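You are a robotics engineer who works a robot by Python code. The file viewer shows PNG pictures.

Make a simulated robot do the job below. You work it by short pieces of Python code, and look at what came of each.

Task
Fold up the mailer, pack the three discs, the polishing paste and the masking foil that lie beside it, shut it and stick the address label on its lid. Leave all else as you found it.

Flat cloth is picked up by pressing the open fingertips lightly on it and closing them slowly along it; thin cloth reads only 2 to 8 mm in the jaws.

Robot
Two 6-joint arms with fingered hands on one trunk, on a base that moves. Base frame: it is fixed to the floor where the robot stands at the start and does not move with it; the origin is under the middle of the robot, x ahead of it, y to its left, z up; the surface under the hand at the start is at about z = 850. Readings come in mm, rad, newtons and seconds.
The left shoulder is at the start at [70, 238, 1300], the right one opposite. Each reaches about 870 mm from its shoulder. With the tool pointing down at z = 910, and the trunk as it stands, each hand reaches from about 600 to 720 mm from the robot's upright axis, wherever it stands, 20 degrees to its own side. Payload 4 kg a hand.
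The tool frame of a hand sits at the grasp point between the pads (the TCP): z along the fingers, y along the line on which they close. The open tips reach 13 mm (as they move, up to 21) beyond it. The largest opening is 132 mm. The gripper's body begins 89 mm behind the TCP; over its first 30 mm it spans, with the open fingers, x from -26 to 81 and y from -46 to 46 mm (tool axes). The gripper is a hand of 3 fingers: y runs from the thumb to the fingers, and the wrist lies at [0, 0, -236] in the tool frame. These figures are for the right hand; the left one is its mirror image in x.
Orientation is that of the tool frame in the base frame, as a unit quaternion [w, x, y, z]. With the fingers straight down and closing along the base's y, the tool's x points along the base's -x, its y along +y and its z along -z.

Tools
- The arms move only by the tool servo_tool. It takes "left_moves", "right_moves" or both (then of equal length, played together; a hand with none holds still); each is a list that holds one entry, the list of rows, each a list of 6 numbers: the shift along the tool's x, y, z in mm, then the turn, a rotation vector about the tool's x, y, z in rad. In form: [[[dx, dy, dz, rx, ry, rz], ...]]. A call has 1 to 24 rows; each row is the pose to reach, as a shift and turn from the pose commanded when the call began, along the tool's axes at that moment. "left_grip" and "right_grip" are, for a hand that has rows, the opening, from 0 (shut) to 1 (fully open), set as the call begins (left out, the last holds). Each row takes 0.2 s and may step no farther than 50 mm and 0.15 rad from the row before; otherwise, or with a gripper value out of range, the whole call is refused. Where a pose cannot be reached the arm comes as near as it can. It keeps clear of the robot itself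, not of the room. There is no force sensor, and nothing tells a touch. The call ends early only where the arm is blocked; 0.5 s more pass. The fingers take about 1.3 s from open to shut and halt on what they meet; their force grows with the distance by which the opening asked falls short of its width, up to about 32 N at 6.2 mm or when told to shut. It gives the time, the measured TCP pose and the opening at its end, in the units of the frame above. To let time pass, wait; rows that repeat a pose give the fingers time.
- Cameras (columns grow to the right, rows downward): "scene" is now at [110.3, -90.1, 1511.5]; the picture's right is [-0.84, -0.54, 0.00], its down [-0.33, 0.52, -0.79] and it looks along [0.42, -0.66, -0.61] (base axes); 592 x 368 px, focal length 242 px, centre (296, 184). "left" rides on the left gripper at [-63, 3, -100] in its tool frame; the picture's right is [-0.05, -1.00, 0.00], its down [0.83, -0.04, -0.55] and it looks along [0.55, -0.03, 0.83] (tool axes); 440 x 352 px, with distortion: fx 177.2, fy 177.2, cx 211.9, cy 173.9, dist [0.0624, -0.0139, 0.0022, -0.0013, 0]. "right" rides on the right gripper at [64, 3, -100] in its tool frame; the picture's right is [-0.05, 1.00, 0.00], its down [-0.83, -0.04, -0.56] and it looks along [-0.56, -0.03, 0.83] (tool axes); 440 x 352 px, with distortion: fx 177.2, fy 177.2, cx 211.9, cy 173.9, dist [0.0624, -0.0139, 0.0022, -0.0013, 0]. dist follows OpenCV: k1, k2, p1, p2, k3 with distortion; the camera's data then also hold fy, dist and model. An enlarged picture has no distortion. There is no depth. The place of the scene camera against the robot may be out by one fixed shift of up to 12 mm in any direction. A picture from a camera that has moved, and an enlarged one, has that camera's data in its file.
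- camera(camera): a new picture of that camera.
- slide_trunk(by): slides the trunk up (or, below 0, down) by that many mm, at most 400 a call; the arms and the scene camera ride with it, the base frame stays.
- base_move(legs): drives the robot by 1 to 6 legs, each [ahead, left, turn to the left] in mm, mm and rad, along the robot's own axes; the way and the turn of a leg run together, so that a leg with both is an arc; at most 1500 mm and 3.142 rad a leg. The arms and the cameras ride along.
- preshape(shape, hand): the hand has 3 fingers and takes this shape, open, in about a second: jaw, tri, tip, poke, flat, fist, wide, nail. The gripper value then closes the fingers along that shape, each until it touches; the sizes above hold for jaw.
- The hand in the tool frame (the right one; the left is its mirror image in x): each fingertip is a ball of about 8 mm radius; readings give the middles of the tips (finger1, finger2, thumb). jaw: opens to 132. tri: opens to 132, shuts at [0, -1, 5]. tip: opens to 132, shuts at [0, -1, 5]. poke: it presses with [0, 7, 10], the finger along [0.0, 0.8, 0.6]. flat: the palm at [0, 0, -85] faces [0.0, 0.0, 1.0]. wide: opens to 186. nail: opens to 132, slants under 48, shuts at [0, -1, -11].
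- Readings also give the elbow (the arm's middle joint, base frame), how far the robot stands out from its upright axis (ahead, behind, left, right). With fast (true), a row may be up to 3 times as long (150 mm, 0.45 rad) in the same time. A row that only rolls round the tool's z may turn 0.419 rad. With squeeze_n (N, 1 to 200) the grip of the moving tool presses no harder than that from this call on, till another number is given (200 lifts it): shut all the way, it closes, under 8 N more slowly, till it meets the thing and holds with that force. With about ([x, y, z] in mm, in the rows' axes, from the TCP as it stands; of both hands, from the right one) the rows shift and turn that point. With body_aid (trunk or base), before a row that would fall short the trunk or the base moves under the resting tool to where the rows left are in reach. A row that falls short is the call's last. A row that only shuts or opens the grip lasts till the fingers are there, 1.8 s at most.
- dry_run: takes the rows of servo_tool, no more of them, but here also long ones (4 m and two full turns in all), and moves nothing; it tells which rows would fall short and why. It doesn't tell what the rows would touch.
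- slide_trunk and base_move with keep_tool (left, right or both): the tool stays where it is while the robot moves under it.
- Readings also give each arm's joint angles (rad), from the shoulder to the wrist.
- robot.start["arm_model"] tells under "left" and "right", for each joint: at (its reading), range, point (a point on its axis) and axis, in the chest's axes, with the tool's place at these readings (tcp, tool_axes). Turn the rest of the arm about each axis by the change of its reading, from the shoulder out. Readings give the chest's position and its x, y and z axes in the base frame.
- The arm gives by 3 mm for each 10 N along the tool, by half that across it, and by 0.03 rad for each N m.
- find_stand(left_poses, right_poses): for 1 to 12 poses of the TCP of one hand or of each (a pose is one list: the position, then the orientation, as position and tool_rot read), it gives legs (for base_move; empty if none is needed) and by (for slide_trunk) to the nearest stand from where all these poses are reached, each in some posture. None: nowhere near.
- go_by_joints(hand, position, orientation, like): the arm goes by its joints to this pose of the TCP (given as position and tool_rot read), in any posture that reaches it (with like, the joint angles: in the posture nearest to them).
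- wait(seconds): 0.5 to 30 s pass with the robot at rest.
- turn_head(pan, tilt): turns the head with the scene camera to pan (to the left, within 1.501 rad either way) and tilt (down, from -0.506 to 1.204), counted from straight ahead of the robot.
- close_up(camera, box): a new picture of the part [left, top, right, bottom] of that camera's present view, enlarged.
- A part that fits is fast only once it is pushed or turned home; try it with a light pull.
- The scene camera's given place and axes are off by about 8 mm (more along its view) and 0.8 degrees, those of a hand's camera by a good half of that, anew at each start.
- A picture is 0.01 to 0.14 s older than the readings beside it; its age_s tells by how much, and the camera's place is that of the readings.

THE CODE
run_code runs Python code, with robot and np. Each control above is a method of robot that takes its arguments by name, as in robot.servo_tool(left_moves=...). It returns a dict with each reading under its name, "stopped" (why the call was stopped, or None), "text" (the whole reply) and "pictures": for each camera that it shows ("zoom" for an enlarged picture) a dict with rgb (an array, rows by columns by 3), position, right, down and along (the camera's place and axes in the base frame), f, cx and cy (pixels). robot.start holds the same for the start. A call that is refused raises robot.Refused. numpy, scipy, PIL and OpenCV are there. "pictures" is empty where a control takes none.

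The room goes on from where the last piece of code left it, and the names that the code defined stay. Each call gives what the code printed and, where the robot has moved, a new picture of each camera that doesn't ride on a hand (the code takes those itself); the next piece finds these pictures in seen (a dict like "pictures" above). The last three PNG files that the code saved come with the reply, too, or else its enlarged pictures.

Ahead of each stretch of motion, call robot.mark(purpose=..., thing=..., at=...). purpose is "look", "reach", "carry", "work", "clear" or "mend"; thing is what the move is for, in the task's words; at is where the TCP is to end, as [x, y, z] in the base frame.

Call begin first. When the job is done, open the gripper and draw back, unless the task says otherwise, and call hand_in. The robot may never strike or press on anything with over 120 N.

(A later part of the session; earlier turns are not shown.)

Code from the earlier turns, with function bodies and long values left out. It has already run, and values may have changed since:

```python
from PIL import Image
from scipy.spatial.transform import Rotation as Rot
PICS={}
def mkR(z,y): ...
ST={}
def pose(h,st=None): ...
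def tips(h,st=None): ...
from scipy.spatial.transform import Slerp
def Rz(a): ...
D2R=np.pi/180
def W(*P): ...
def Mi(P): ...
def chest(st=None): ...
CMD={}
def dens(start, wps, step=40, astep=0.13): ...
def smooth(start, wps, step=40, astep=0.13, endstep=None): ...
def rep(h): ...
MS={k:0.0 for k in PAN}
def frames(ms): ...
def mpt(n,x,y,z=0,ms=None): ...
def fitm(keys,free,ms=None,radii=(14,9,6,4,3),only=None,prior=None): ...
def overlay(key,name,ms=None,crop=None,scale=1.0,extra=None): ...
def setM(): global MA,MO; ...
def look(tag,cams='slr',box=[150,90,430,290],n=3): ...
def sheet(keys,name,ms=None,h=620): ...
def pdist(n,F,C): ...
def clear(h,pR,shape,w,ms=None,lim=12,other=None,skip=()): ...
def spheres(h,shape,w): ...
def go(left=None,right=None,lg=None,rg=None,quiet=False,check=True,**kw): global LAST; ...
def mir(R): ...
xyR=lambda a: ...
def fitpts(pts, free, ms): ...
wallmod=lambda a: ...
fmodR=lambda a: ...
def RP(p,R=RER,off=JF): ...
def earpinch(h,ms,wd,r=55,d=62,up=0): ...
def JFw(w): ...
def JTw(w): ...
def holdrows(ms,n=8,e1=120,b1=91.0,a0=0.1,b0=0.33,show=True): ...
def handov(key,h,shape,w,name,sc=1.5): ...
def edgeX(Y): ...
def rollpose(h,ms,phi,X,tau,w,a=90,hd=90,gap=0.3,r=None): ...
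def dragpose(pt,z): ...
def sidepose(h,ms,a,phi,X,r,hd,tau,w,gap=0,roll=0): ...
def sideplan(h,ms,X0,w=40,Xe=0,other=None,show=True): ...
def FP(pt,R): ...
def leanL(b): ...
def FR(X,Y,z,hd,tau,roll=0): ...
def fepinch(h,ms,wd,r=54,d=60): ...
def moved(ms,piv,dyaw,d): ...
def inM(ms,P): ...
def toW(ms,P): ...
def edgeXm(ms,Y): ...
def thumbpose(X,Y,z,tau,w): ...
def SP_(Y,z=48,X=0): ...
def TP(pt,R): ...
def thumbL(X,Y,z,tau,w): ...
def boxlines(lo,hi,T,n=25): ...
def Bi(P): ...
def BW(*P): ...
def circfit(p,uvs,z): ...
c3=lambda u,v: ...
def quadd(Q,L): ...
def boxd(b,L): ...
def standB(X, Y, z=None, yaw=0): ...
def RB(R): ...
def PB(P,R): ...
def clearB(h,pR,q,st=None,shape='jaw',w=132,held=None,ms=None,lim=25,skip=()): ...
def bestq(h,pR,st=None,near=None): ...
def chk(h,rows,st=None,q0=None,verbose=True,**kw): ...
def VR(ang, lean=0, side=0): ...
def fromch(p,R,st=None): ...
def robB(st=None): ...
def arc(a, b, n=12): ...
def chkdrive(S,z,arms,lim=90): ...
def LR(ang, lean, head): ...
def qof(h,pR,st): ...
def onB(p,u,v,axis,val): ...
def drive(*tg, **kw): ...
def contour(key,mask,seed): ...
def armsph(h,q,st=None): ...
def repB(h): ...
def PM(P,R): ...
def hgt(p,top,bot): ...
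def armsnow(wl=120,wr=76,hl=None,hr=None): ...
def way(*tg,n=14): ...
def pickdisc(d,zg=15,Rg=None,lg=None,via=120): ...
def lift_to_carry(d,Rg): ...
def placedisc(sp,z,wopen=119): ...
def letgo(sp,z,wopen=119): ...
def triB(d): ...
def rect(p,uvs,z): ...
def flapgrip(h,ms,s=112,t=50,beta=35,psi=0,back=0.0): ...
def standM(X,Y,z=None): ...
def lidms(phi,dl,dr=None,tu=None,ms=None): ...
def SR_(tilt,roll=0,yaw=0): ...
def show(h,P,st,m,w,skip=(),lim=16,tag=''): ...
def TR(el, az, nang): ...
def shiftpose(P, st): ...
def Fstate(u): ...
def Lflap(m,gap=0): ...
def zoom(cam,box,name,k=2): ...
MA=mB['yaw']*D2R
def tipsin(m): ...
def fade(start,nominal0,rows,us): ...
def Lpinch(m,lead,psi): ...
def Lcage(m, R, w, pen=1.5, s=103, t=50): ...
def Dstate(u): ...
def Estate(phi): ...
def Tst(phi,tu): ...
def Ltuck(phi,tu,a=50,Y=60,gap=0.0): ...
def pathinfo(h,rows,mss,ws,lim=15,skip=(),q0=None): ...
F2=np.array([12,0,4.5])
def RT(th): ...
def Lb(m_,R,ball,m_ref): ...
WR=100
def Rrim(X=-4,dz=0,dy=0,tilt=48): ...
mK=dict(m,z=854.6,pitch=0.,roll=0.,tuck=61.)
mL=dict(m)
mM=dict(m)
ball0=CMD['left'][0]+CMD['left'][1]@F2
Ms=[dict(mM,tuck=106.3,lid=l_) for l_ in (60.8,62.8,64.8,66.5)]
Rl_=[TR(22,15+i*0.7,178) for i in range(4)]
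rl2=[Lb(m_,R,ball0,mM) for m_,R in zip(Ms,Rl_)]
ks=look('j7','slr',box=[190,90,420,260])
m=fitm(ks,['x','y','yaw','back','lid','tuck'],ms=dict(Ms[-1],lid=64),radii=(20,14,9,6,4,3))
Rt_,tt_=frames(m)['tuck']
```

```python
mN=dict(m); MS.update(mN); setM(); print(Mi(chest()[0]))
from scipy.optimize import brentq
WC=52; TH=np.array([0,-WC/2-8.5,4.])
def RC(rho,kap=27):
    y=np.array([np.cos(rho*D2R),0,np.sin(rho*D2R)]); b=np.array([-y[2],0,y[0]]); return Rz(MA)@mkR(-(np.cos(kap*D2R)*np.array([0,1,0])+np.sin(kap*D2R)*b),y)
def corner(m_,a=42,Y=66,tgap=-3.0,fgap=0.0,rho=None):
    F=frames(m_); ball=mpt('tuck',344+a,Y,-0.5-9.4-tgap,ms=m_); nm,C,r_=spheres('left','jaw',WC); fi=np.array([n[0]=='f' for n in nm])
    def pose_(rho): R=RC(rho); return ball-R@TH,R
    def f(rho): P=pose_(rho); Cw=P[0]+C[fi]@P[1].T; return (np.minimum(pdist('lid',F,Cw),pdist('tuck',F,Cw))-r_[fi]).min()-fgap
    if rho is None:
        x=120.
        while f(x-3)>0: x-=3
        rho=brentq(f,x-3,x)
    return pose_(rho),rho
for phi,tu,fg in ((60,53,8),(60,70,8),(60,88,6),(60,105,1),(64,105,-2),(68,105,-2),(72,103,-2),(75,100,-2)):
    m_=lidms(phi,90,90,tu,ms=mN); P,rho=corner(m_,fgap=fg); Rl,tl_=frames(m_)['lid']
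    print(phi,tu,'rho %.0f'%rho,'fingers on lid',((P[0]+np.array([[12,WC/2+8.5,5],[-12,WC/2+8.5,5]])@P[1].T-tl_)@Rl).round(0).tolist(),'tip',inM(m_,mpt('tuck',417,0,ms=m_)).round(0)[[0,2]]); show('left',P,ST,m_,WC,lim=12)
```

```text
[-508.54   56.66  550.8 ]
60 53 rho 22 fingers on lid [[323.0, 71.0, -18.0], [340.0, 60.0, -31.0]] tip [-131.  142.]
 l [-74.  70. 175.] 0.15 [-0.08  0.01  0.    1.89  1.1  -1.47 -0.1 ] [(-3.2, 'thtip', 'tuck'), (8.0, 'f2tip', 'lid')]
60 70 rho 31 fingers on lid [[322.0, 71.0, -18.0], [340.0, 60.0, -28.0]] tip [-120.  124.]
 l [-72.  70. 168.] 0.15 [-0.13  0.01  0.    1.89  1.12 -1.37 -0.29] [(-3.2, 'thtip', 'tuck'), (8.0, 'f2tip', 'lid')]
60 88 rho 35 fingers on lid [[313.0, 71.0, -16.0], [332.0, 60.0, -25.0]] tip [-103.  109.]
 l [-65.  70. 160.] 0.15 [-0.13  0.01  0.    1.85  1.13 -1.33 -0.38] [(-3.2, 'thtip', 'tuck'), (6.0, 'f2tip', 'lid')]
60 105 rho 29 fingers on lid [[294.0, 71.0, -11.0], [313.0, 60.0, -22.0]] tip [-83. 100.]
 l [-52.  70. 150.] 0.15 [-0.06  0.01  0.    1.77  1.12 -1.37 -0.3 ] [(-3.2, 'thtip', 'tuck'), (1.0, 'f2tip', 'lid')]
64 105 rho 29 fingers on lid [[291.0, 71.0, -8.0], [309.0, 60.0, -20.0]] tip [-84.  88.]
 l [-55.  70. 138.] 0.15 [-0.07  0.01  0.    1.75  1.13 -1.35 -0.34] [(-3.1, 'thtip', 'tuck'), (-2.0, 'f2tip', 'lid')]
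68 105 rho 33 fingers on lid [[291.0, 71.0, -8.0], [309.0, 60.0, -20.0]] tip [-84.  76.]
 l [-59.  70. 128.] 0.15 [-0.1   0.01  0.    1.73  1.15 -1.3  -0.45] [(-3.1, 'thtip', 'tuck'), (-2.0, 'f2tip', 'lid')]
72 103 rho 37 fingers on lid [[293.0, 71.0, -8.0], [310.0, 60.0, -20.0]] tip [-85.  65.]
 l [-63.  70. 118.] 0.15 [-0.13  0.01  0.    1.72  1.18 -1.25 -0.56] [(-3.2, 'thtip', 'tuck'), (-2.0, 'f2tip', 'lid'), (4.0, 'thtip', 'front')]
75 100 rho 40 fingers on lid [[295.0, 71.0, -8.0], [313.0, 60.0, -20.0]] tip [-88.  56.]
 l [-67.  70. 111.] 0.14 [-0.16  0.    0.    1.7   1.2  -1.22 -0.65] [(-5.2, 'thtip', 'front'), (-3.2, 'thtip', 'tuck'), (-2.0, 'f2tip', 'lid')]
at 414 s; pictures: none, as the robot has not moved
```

```python
ball0=CMD['left'][0]+CMD['left'][1]@F2; R0_=CMD['left'][1]
m45=dict(mN,tuck=45.); Pc,_=corner(m45,a=40,tgap=3,rho=18); no=-frames(m45)['tuck'][0][:,2]
Rm=Slerp([0,1],Rot.from_matrix([R0_,Pc[1]]))
Ms=[dict(mN,tuck=t_) for t_ in (97,87,77,67,57,48)]
ra=[]
for m_,u in zip(Ms,(0.12,0.26,0.42,0.58,0.72,0.85)):
    R=Rm(u).as_matrix(); P=Lb(m_,R,ball0,mN); ra.append((P[0]+frames(m_)['tuck'][0]@[-10*u,0,-5*u],R))
ra.append((Pc[0]+no*12+frames(m45)['tuck'][0]@[18,0,0],Pc[1])); rb=[(Pc[0]+no*12+frames(m45)['tuck'][0]@[6,0,0],Pc[1]),(Pc[0]+no*6,Pc[1]),Pc]
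Q=pathinfo('left',ra,Ms+[m45],[0]); pathinfo('left',rb,m45,[25,45,52],q0=Q[-1])
robot.mark(purpose='mend',thing="mailer's tuck",at=Pc[0].tolist())
go(ra,quiet=True); go(rb,lg=WC/132); rep('right')
ks=look('j8','slr',box=[190,90,420,260]); m=fitm(ks,['x','y','yaw','back','lid','tuck'],ms=dict(mN,tuck=55),radii=(40,30,20,14,9,6,4,3))
sheet(ks,'a.png',m,h=620); Rt_,tt_=frames(m)['tuck']; print(((tips('left')-tt_)@Rt_).round(1))
```

```text
left rows 7 err 0.0 min margin 0.07 at 4 [-0.26 -0.07  0.    2.01  1.02 -1.45 -0.46] max step 0.27 end [-0.12  0.01  0.    1.98  1.09 -1.52  0.01]
   0 [-104.   58.  116.] [(-7.3, 'f2tip', 'tuck')]
   1 [-112.   58.  125.] [(-6.6, 'f2tip', 'tuck')]
   2 [-119.   57.  136.] [(-5.8, 'f2tip', 'tuck')]
   3 [-123.   57.  148.] [(-5.0, 'f2tip', 'tuck')]
   4 [-125.   57.  159.] [(-4.3, 'f2tip', 'tuck')]
   5 [-125.   56.  170.] [(-3.6, 'f2tip', 'tuck')]
   6 [-95.  70. 191.] [(5.8, 'f2tip', 'tuck'), (14.6, 'f2d', 'lid')]
left rows 3 err 0.0 min margin 0.15 at 0 [-0.08  0.01  0.    1.96  1.09 -1.52  0.02] max step 0.04 end [-0.06  0.01  0.    1.9   1.1  -1.51 -0.01]
   0 [-83.  70. 195.] [(9.6, 'f2tip', 'lid'), (9.6, 'f2tip', 'tuck')]
   1 [-76.  70. 190.] [(8.9, 'thtip', 'tuck')]
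   2 [-74.  70. 185.] [(2.8, 'thtip', 'tuck'), (14.7, 'f2tip', 'lid')]
left t 418.0 M pos [-76.   71.2 186.9] err [-2.   1.6  2.3] rot err [0.001, -0.005, -0.002] w 52.3 tips [[-47.6, 61.8, 205.0], [-36.9, 73.1, 186.6], [-108.8, 67.3, 174.3]]
right t 418.0 M pos [ -11.4 -141.6   89.1] err [1.8 1.4 4.2] rot err [0.003, -0.017, 0.0] w 99.5 tips [[47.8, -133.0, 91.5], [45.6, -148.9, 73.6], [-69.6, -136.2, 89.6]]
fit {'x': 418.6, 'y': 151.0, 'yaw': 5.1, 'back': 92.8, 'lid': 50.9, 'tuck': 432.2} med 0.51
[[350.8  43.9 -27.2]
 [354.3  56.6  -7.1]
 [418.5  40.4 -38.4]]
at 418 s; pictures: scene
```

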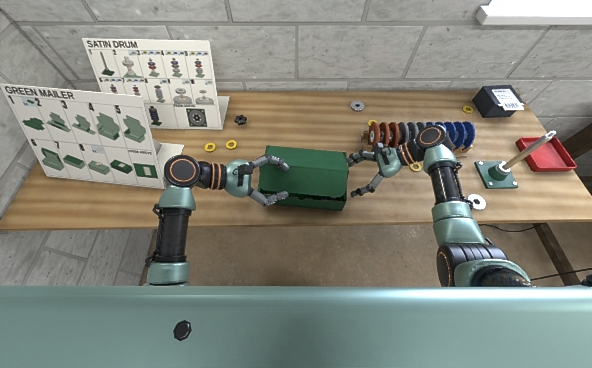

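View /workdir/runs/start0/a.png

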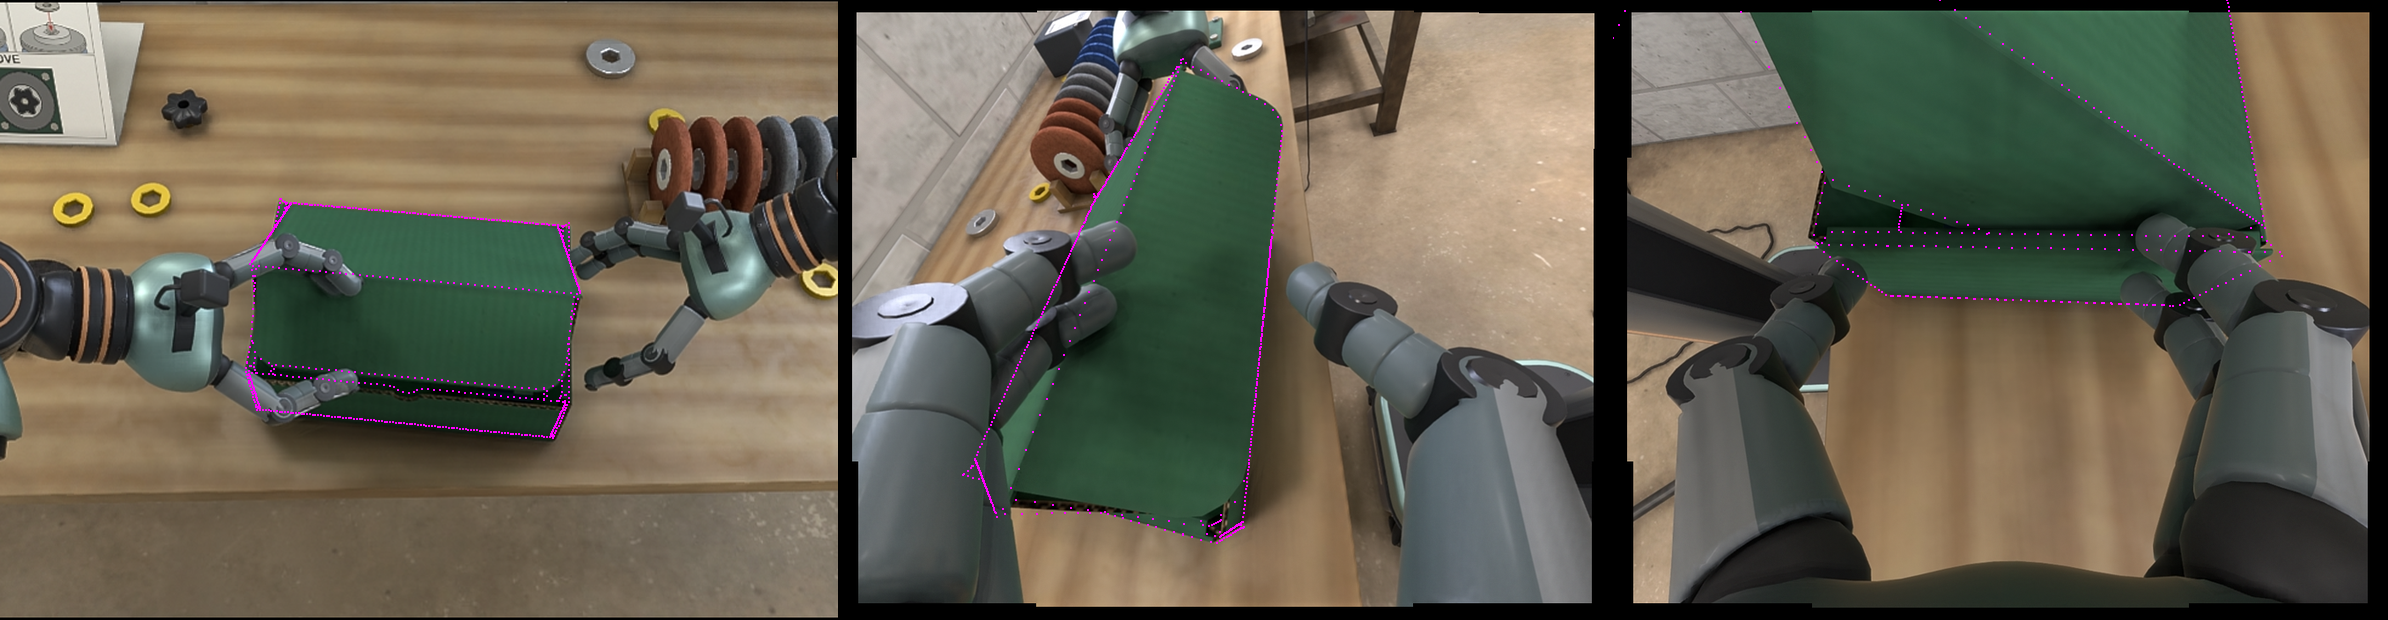

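```python
m['tuck']-=360
m=fitm(ks,['x','y','yaw','back','lid','tuck','front'],ms=m,radii=(9,6,4,3)); m2=fitm(ks,['x','y','yaw','z','pitch','roll','back','lid','tuck'],ms=m,radii=(9,6,4,3))
for k in ks: fitm([k],['x','y','yaw','lid','tuck'],ms=m,radii=(9,6,4,3))
sheet(ks,'a.png',m2,h=620)
print('right tips',inM(m,tips('right')).round(1).tolist()); print(clear('left',pose('left'),'jaw',52,m,lim=15))
print('corners in B',[Bi(mpt('base',x,y,ms=m)).round(0).tolist() for x,y in ((-90,133),(-90,-133),(90,133),(90,-133))])
```

```text
fit {'x': 418.6, 'y': 151.0, 'yaw': 5.1, 'back': 92.8, 'lid': 50.9, 'tuck': 72.2, 'front': 84.9} med 0.51
fit {'x': 417.9, 'y': 151.2, 'yaw': 5.3, 'z': 856.7, 'pitch': 0.3, 'roll': 0.4, 'back': 93.4, 'lid': 50.1, 'tuck': 75.0} med 0.54
fit {'x': 417.3, 'y': 150.1, 'yaw': 5.4, 'lid': 50.8, 'tuck': 60.2} med 0.50
fit {'x': 420.0, 'y': 150.6, 'yaw': 5.0, 'lid': 51.1, 'tuck': 70.7} med 0.48
fit {'x': 418.5, 'y': 152.0, 'yaw': 5.0, 'lid': 51.4, 'tuck': 72.2} med 0.54
right tips [[46.1, -135.0, 91.5], [46.2, -151.1, 73.6], [-69.6, -155.3, 89.6]]
[(-2.3, 'f2tip', 'tuck'), (5.8, 'f2tip', 'lid')]
corners in B [[75.0, 161.0, 5.0], [43.0, -104.0, 5.0], [253.0, 139.0, 5.0], [222.0, -125.0, 5.0]]
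at 418 s; pictures: none, as the robot has not moved
```

View /workdir/runs/start0/a.png

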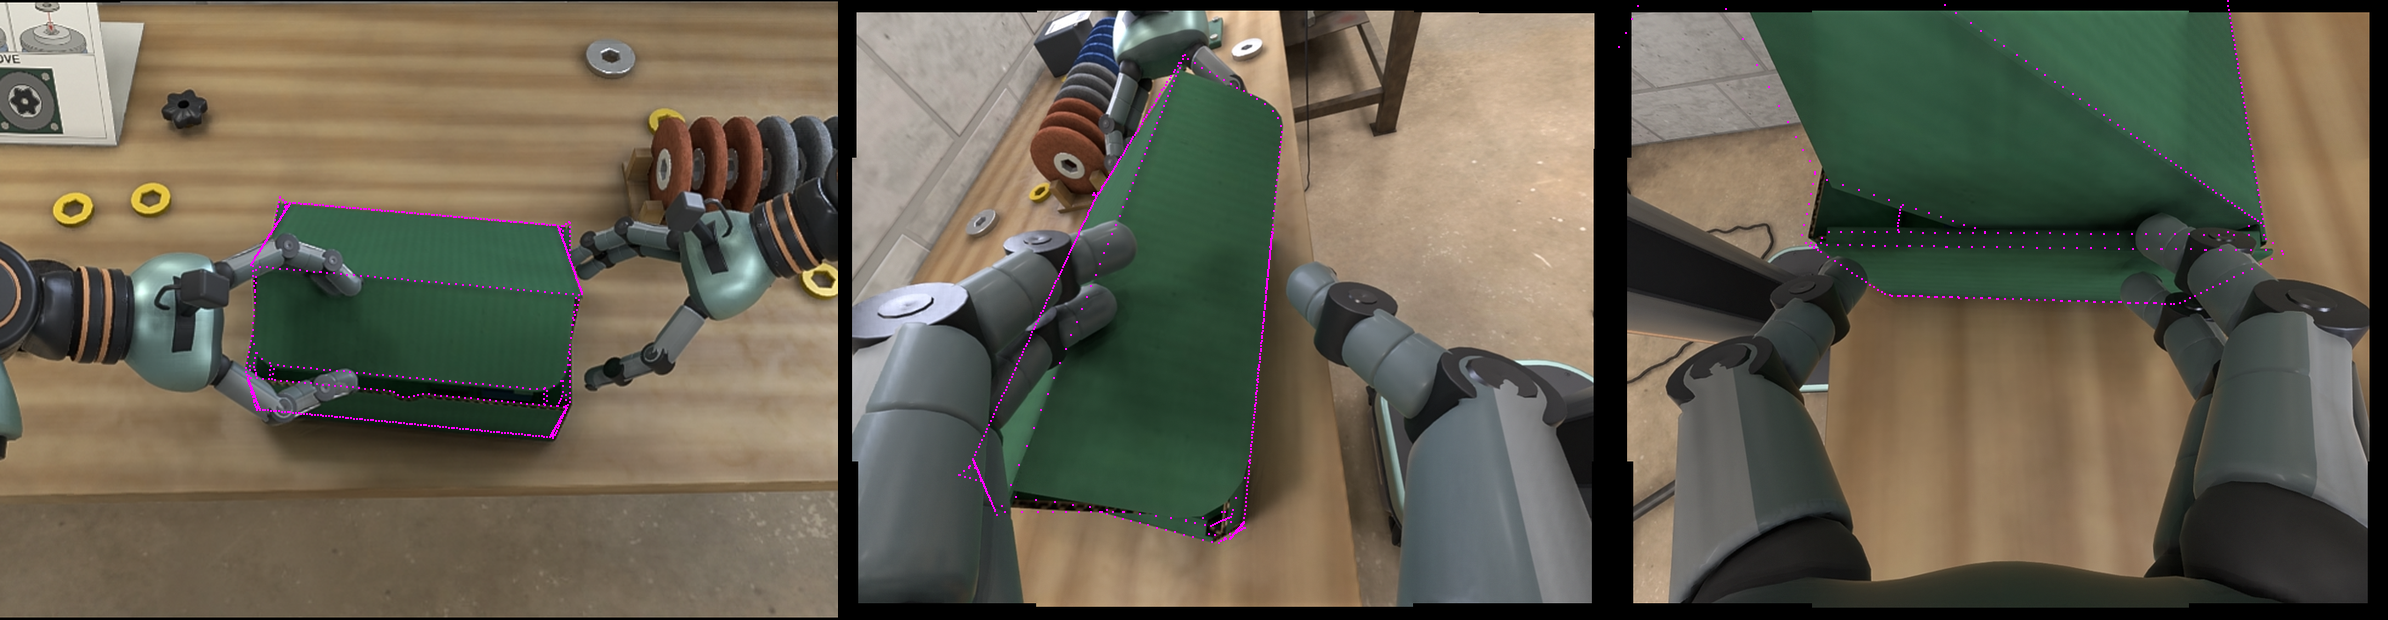

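```python
import inspect
MS.update(m); setM()
r=look('n0')
print(r if r is None else type(r))
rep('left'); rep('right')
print(Mi(tips('left')) if not isinstance(tips('left'),dict) else tips('left'))
```

```text
<class 'list'>
left t 418.0 M pos [-106.2   49.   186.9] err [-2.2  1.3  2.3] rot err [0.002, -0.005, -0.002] w 52.3 tips [[-76.7, 43.8, 205.0], [-67.8, 56.6, 186.6], [-138.1, 40.3, 174.3]]
right t 418.0 M pos [ -11.2 -152.1   89.1] err [1.6 1.7 4.2] rot err [0.005, -0.017, 0.0] w 99.5 tips [[46.1, -135.0, 91.5], [46.2, -151.1, 73.6], [-69.6, -155.3, 89.6]]
[[ -76.74   43.84  205.02]
 [ -67.76   56.59  186.63]
 [-138.12   40.32  174.28]]
at 418 s; pictures: 3481_zoom.png, 3482_zoom.png, 3483_zoom.png
```

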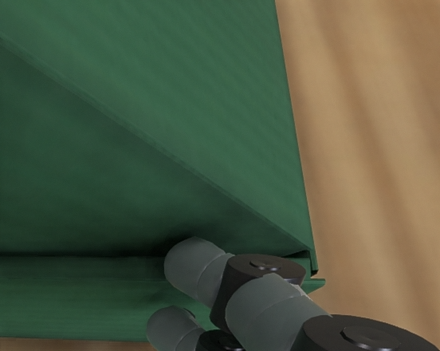

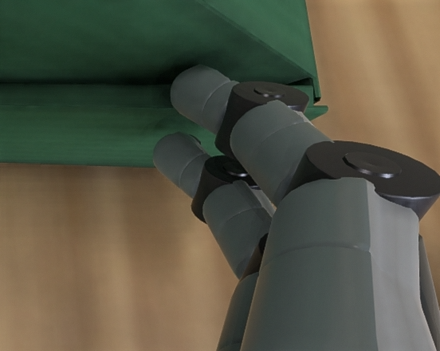

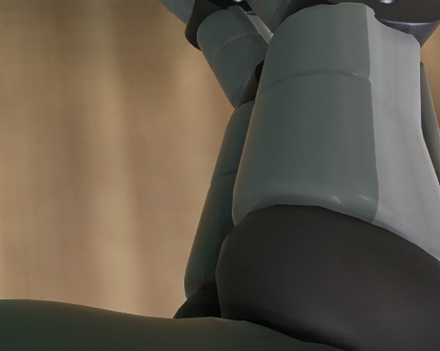

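View /workdir/runs/start0/a.png

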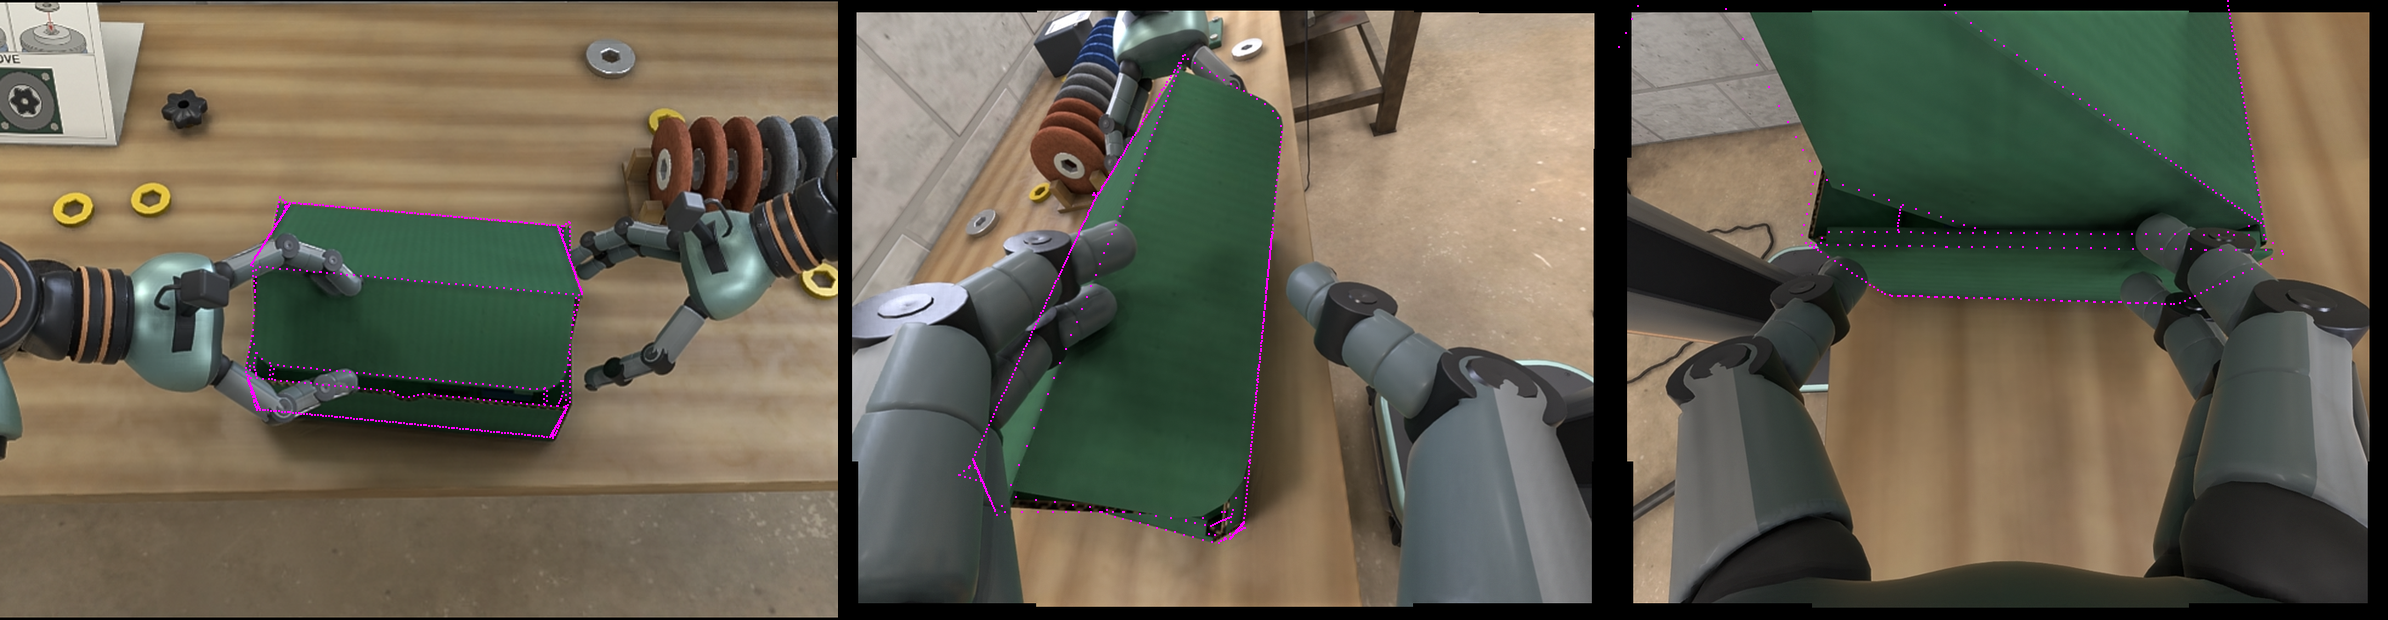

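```python
def tipM(ms): return Mi(mpt('tuck',417,0,0,ms=ms)).round(1), Mi(mpt('tuck',344,0,0,ms=ms)).round(1)
print(tipM(MS))
print('cmd L',Mi(CMD['left'][0]).round(1),'cmd R',Mi(CMD['right'][0]).round(1), WR)
Rl=Rz(MA).T@CMD['left'][1]; print(Rl.round(2))
phi0=MS['back']+MS['lid']-90
for phi,tu in [(phi0,72),(55,85),(57,98),(60,106),(64,109),(68,108),(72,104),(75,100)]:
    m_=lidms(phi,90,90,tu)
    for a in (34,40):
        P,rho=corner(m_,a=a,Y=60,tgap=-2,fgap=-1)
        print(round(phi),tu,a,'rho %.1f'%rho,tipM(m_)[0][[0,2]],end=' ')
        show('left',P,ST,m_,WC,lim=12)
for dz in (8,-4):
    P=Rrim(X=-10,dz=dz,dy=-3); show('right',P,ST,MS,WR,lim=12); print(Mi(P[0]+np.array([[12,WR/2+8.5,5],[-12,WR/2+8.5,5],[0,-WR/2-8.5,4]])@P[1].T).round(1))
```

```text
(array([-114.4,    0. ,  144.2]), array([-55.2,   0. , 187. ]))
cmd L [-104.    47.7  184.6] cmd R [ -12.8 -153.8   84.9] 100
[[ 0.21  0.94  0.27]
 [ 0.49  0.14 -0.86]
 [-0.85  0.31 -0.43]]
54 72 34 rho 6.4 [-114.5  144.4]  l [-53.  64. 179.] 0.18 [ 0.26  0.04  0.    1.51  1.16 -1.7   0.04] [(-2.2, 'thtip', 'tuck'), (-1.0, 'f2tip', 'lid')]
54 72 40 rho 12.2 [-114.5  144.4]  l [-59.  64. 179.] 0.19 [ 0.21  0.05  0.    1.58  1.17 -1.66 -0.04] [(-2.2, 'thtip', 'tuck'), (-1.0, 'f2tip', 'lid')]
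55 85 34 rho 11.0 [-104.5  127.7]  l [-52.  64. 171.] 0.19 [ 0.24  0.05  0.    1.52  1.16 -1.66 -0.05] [(-2.2, 'thtip', 'tuck'), (-1.0, 'f2tip', 'lid')]
55 85 40 rho 17.5 [-104.5  127.7]  l [-57.  64. 170.] 0.19 [ 0.19  0.05  0.    1.58  1.17 -1.61 -0.14] [(-2.2, 'thtip', 'tuck'), (-1.0, 'f2tip', 'lid')]
57 98 34 rho 14.7 [-91.9 112.4]  l [-50.  64. 162.] 0.19 [ 0.22  0.05  0.    1.5   1.16 -1.62 -0.13] [(-2.1, 'thtip', 'tuck'), (-1.0, 'f2tip', 'lid')]
57 98 40 rho 21.2 [-91.9 112.4]  l [-54.  64. 160.] 0.19 [ 0.17  0.05  0.    1.55  1.18 -1.56 -0.24] [(-2.2, 'thtip', 'tuck'), (-1.0, 'f2tip', 'lid')]
60 106 34 rho 17.8 [-83.5  99.9]  l [-49.  64. 152.] 0.19 [ 0.2   0.05  0.    1.49  1.17 -1.58 -0.21] [(-2.1, 'thtip', 'tuck'), (-1.0, 'f2tip', 'lid')]
60 106 40 rho 24.1 [-83.5  99.9]  l [-52.  64. 150.] 0.19 [ 0.16  0.05  0.    1.53  1.18 -1.53 -0.31] [(-2.1, 'thtip', 'tuck'), (-1.0, 'f2tip', 'lid')]
64 109 34 rho 21.6 [-80.5  87.5]  l [-52.  64. 142.] 0.19 [ 0.17  0.05  0.    1.49  1.18 -1.54 -0.3 ] [(-2.1, 'thtip', 'tuck'), (-1.0, 'f2tip', 'lid')]
64 109 40 rho 27.9 [-80.5  87.5]  l [-55.  64. 139.] 0.19 [ 0.13  0.05  0.    1.52  1.2  -1.48 -0.41] [(-2.1, 'thtip', 'tuck'), (-1.0, 'f2tip', 'lid')]
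68 108 34 rho 25.7 [-81.7  75.9]  l [-57.  64. 132.] 0.19 [ 0.14  0.05  0.    1.5   1.19 -1.49 -0.39] [(-2.1, 'thtip', 'tuck'), (-1.0, 'f2tip', 'lid')]
68 108 40 rho 32.0 [-81.7  75.9]  l [-59.  64. 129.] 0.20 [ 0.1   0.06  0.    1.52  1.22 -1.44 -0.5 ] [(-2.1, 'thtip', 'tuck'), (-1.0, 'f2tip', 'lid')]
72 104 34 rho 29.8 [-85.9  64.4]  l [-62.  64. 123.] 0.20 [ 0.1   0.06  0.    1.5   1.21 -1.45 -0.48] [(-2.1, 'thtip', 'tuck'), (-1.0, 'f2tip', 'lid')]
72 104 40 rho 36.3 [-85.9  64.4]  l [-65.  64. 120.] 0.20 [ 0.06  0.06  0.    1.52  1.25 -1.4  -0.61] [(-2.1, 'thtip', 'tuck'), (-1.0, 'f2tip', 'lid'), (6.8, 'thtip', 'front')]
75 100 34 rho 32.8 [-89.7  55.7]  l [-66.  64. 115.] 0.20 [ 0.07  0.06  0.    1.5   1.23 -1.42 -0.56] [(-2.1, 'thtip', 'tuck'), (-1.0, 'f2tip', 'lid'), (3.3, 'thtip', 'front')]
75 100 40 rho 39.3 [-89.7  55.7]  l [-69.  64. 113.] 0.20 [ 0.04  0.06  0.    1.51  1.27 -1.37 -0.69] [(-2.5, 'thtip', 'front'), (-2.2, 'thtip', 'tuck'), (-1.0, 'f2tip', 'lid')]
 r [ -11. -143.   97.] 0.40 [ 0.25  0.26  0.    1.39  1.09 -1.58  0.2 ] [(3.6, 'f1tip', 'duR'), (4.1, 'thtip', 'riR'), (4.6, 'thtip', 'ouR')]
[[  48.8 -136.    98.3]
 [  46.4 -152.    80.6]
 [ -68.8 -136.    98.3]]
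 r [ -11. -143.   85.] 0.39 [ 0.25  0.25  0.    1.36  1.08 -1.56  0.17] [(-6.9, 'thtip', 'ouR'), (-6.9, 'thtip', 'riR'), (-2.9, 'thtip', 'feR')]
[[  48.8 -136.    86.3]
 [  46.4 -152.    68.6]
 [ -68.8 -136.    86.3]]
at 418 s; pictures: none, as the robot has not moved
```

```python
m0=lidms(phi0,90,90,72.2)
G0,_=corner(m0,a=40,Y=60,tgap=1,fgap=1)
L0=CMD['left']; R0c=CMD['right']
def rotmix(Ra,Rb,f): return Ra@Rot.from_rotvec(Rot.from_matrix(Ra.T@Rb).as_rotvec()*f).as_matrix()
v1=(W(Mi(L0[0])+[2,1,14]),L0[1]); v2=(W(Mi(L0[0])*0.4+Mi(G0[0])*0.6+[-2,0,24]),rotmix(L0[1],G0[1],0.6)); v3=(W(Mi(G0[0])+[-3,0,10]),G0[1])
Lr=smooth(L0,[v1,v2,v3,G0],step=12,astep=0.08)
print(len(Lr)); pathinfo('left',Lr,m0,[WC],lim=14)
Ru=Rrim(X=-10,dz=8,dy=-3); Rd=Rrim(X=-10,dz=-3.5,dy=-3)
a1=(W(Mi(R0c[0])+[0,0,12]),R0c[1])
Rr=[a1,(0.5*(a1[0]+Ru[0])+[0,0,1],rotmix(a1[1],Ru[1],.5)),Ru]+dens(Ru,[Rd],step=4)
pathinfo('right',Rr,m0,[WR],lim=10)
```

```text
7
left rows 7 err 0.0 min margin 0.16 at 0 [-0.05  0.02  0.    1.93  1.1  -1.53  0.02] max step 0.07 end [ 0.2   0.05  0.    1.6   1.17 -1.65 -0.05]
   0 [-103.   48.  195.] [(2.4, 'f2tip', 'tuck'), (4.1, 'f2tip', 'lid')]
   1 [-97.  51. 203.] [(4.9, 'f2tip', 'tuck'), (5.2, 'f2tip', 'lid')]
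   2 [-88.  54. 206.] [(7.1, 'f2tip', 'lid'), (7.2, 'f2tip', 'tuck')]
   3 [-78.  58. 207.] [(11.6, 'f2tip', 'lid'), (12.0, 'f2tip', 'tuck')]
   4 [-70.  62. 201.] [(11.2, 'f2tip', 'lid')]
   5 [-64.  64. 192.] [(7.3, 'f2tip', 'lid'), (10.8, 'thtip', 'tuck')]
   6 [-61.  64. 182.] [(0.8, 'thtip', 'tuck'), (1.0, 'f2tip', 'lid')]
right rows 6 err 0.0 min margin 0.31 at 0 [ 0.34  0.26  0.    1.26  1.08 -1.7   0.04] max step 0.08 end [ 0.25  0.25  0.    1.36  1.08 -1.56  0.17]
   0 [ -13. -154.   97.] [(4.2, 'f1tip', 'duR'), (5.1, 'f1tip', 'riR'), (5.5, 'f1tip', 'ouR')]
   1 [ -12. -149.   98.] [(3.8, 'f1tip', 'duR'), (6.0, 'f1tip', 'riR'), (6.4, 'f1tip', 'ouR')]
   2 [ -11. -143.   97.] [(3.5, 'f1tip', 'duR'), (4.1, 'thtip', 'riR'), (4.6, 'thtip', 'ouR')]
   3 [ -11. -143.   93.] [(0.4, 'thtip', 'riR'), (0.8, 'thtip', 'ouR'), (3.5, 'f1tip', 'duR')]
   4 [ -11. -143.   89.] [(-3.3, 'thtip', 'riR'), (-3.0, 'thtip', 'ouR'), (0.9, 'thtip', 'feR')]
   5 [ -11. -143.   85.] [(-6.6, 'thtip', 'riR'), (-6.5, 'thtip', 'ouR'), (-2.5, 'thtip', 'feR')]
at 418 s; pictures: none, as the robot has not moved
```

```python
robot.mark(purpose='mend',thing='mailer lid and tuck flap',at=[float(x) for x in G0[0]])
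Rr2=Rr+[Rr[-1]]
go(left=Lr,right=Rr2)
def see(tag,free=('x','y','yaw','back','lid','tuck'),ms=None,cams='slr',box=[150,90,430,290]):
    ks=look(tag,cams,box); m_=fitm(ks,list(free),ms=ms or MS); sheet(ks,'a.png',ms=m_)
    print('phi %.1f'%(m_['back']+m_['lid']-90),'tip',inM(m_,mpt('tuck',417,0,0,ms=m_)).round(1)); return m_
m=see('n1')
```

```text
left t 420.1 M pos [-62.4  64.  183.7] err [-1.5  0.5  1.5] rot err [-0.003, -0.004, -0.004] w 51.7 tips [[-31.6, 53.8, 200.4], [-26.6, 63.7, 179.3], [-96.1, 60.2, 173.8]]
right t 420.1 M pos [ -10.4 -142.4   89.4] err [0.3 0.9 4. ] rot err [0.004, -0.002, -0.001] w 98.4 tips [[48.8, -134.6, 91.0], [46.2, -150.9, 73.0], [-68.8, -135.7, 90.9]]
fit {'x': 415.3, 'y': 150.9, 'yaw': 4.9, 'back': 89.3, 'lid': 53.9, 'tuck': 65.8} med 0.56
phi 53.2 tip [-113.4   -0.   152.8]
at 420 s; pictures: scene
```

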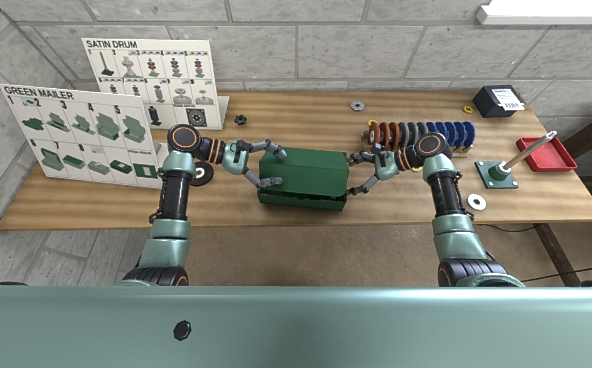

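View /workdir/runs/start0/a.png

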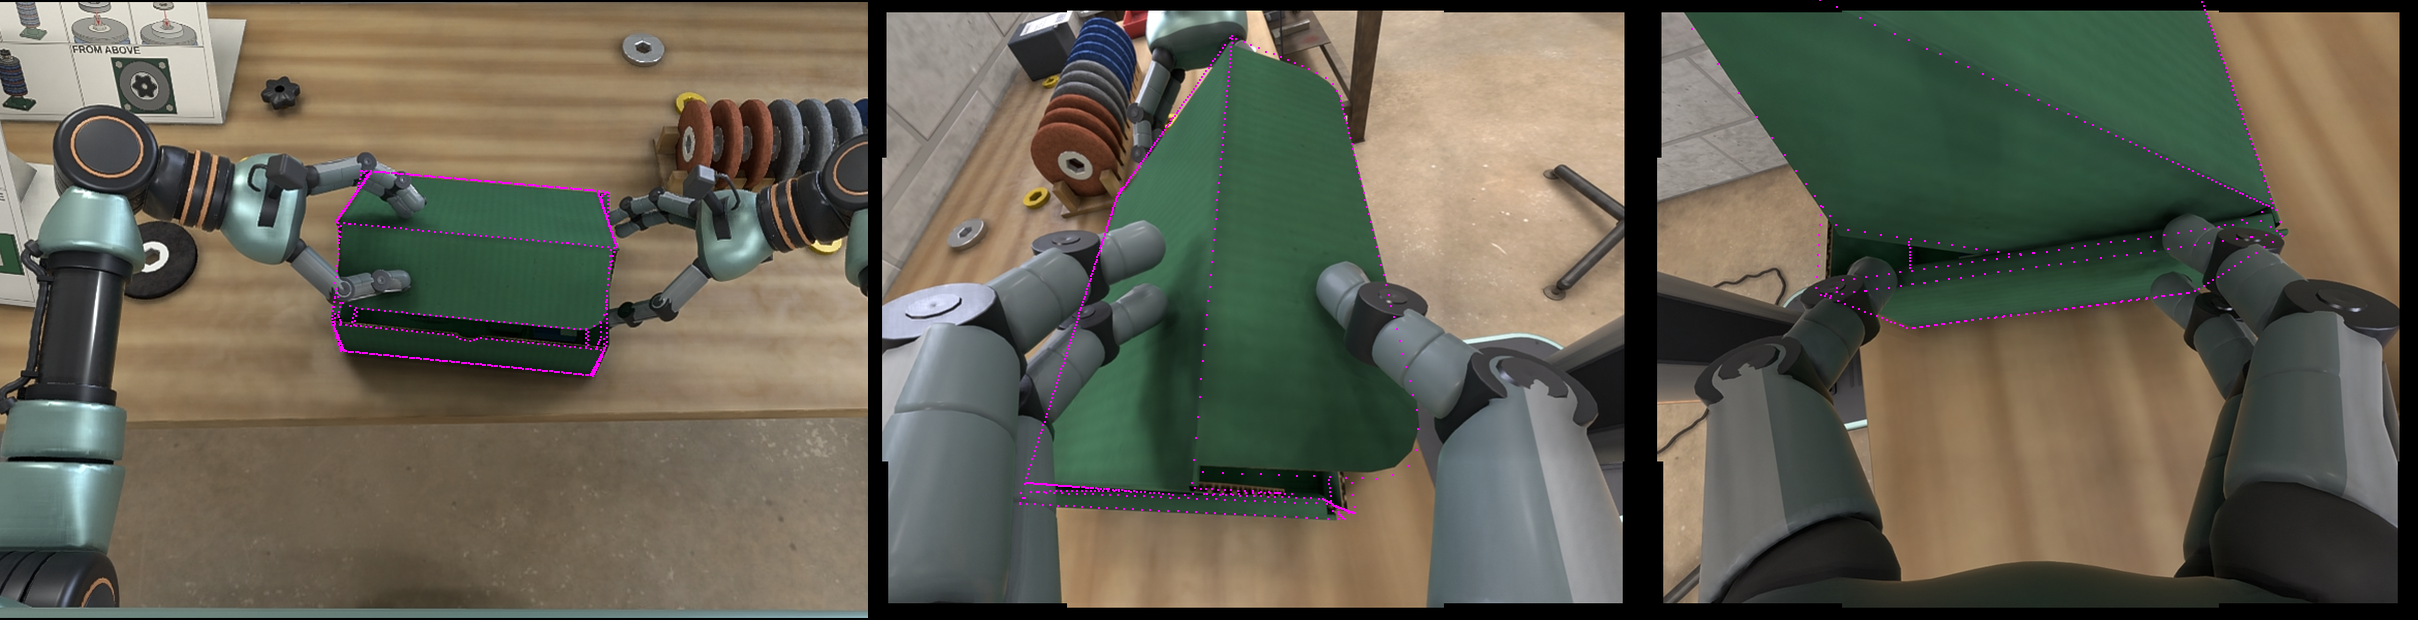

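```python
m2=fitm(['Sn1','Ln1','Rn1'],['x','y','yaw','back','lid','tuck','front'],ms=dict(m,tuck=70,back=91,lid=52.5))
print(m2['back']+m2['lid']-90)
MS.update(x=416.5,y=150.9,yaw=4.9,back=90.5); setM()
sts=[(54,78),(55,86),(56,93),(57.5,99),(59,103),(60.5,106)]
ms_=[lidms(p,90,90,t) for p,t in sts]
Lr=[corner(q,a=40,Y=60,tgap=-2,fgap=-1)[0] for q in ms_]
Lr=smooth(CMD['left'],Lr,step=6,astep=0.05)
print(len(Lr)); Q=chk('left',Lr,w=WC,ms=ms_[-1],skip=('lid','tuck','duL'))
for q in ms_: print(tipM(q))
```

```text
fit {'x': 415.0, 'y': 150.9, 'yaw': 4.9, 'back': 89.1, 'lid': 54.2, 'tuck': 65.8, 'front': 86.2} med 0.56
53.21479991599762
6
left rows 6 err 0.0 min margin 0.19 at 0 [ 0.2   0.05  0.    1.59  1.17 -1.64 -0.07] max step 0.06 end [ 0.15  0.05  0.    1.53  1.19 -1.53 -0.32]
    []
(array([-106.9,   -0. ,  137.4]), array([-52.7,  -0. , 186.3]))
(array([-100.4,    0. ,  127. ]), array([-54.4,   0. , 183.8]))
(array([-93.8,  -0. , 118.7]), array([-56.2,   0. , 181.2]))
(array([-87.8,  -0. , 110.4]), array([-58.7,  -0. , 177.4]))
(array([-83.7,   0. , 104.1]), array([-61.1,   0. , 173.5]))
(array([-80.5,   0. ,  98.5]), array([-63.4,   0. , 169.5]))
at 420 s; pictures: none, as the robot has not moved
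```

```python
robot.mark(purpose='work',thing='mailer lid and tuck flap',at=[float(x) for x in Lr[-1][0]])
go(left=Lr)
m=see('n2',ms=ms_[-1])
```

```text
left t 421.8 M pos [-51.8  63.9 149.5] err [-2.   0.3  1. ] rot err [-0.001, -0.0, -0.003] w 53.8 tips [[-24.8, 53.7, 171.7], [-15.8, 63.6, 152.0], [-83.8, 60.5, 133.0]]
fit {'x': 416.3, 'y': 150.8, 'yaw': 5.1, 'back': 90.2, 'lid': 59.4, 'tuck': 100.1} med 0.95
phi 59.6 tip [-86.9  -0.  103.5]
at 422 s; pictures: scene
```

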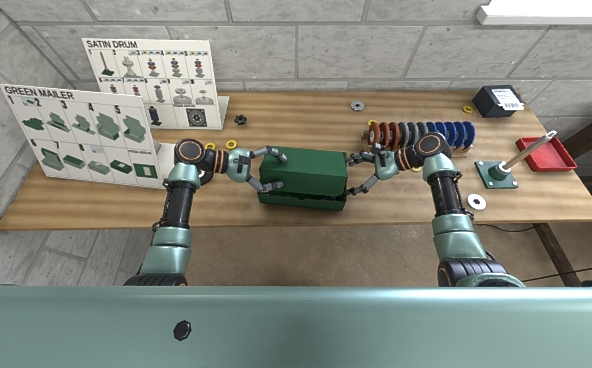

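View /workdir/runs/start0/a.png

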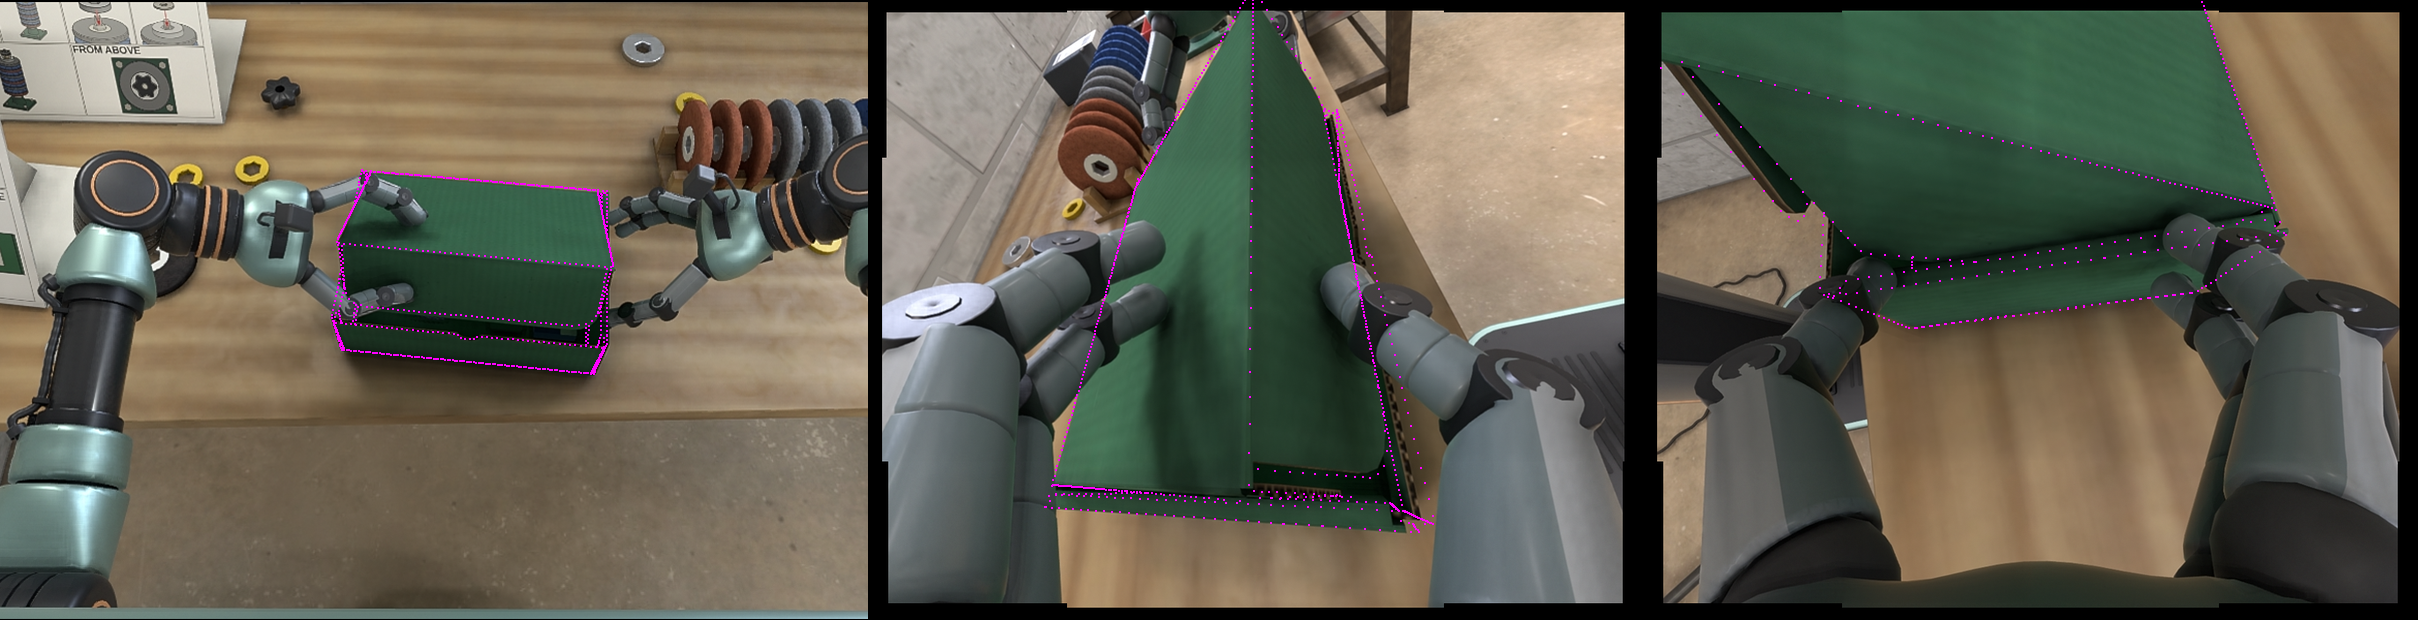

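```python
m=fitm(['Sn2','Ln2','Rn2'],['x','y','yaw','back','lid','tuck','front'],ms=dict(m,front=90,tuck=102),radii=(6,4,3,2))
print(m['back']+m['lid']-90,inM(m,mpt('tuck',417,0,0,ms=m)).round(1),inM(m,mpt('front',-168.5,100,0,ms=m)).round(1))
overlay('Ln2','_o.png',ms=m,scale=1.6)
im=Image.open('_o.png'); print(im.size); im.save('a.png')
Image.fromarray(PICS['Rn2']['rgb']).save('b.png')
```

```text
fit {'x': 416.6, 'y': 150.9, 'yaw': 5.1, 'back': 90.4, 'lid': 59.2, 'tuck': 100.1, 'front': 89.6} med 0.49
59.61496671426329 [-87.2  -0.  103.4] [-90.6 100.   83.1]
(1408, 1126)
at 422 s; pictures: _o.png, a.png, b.png
```

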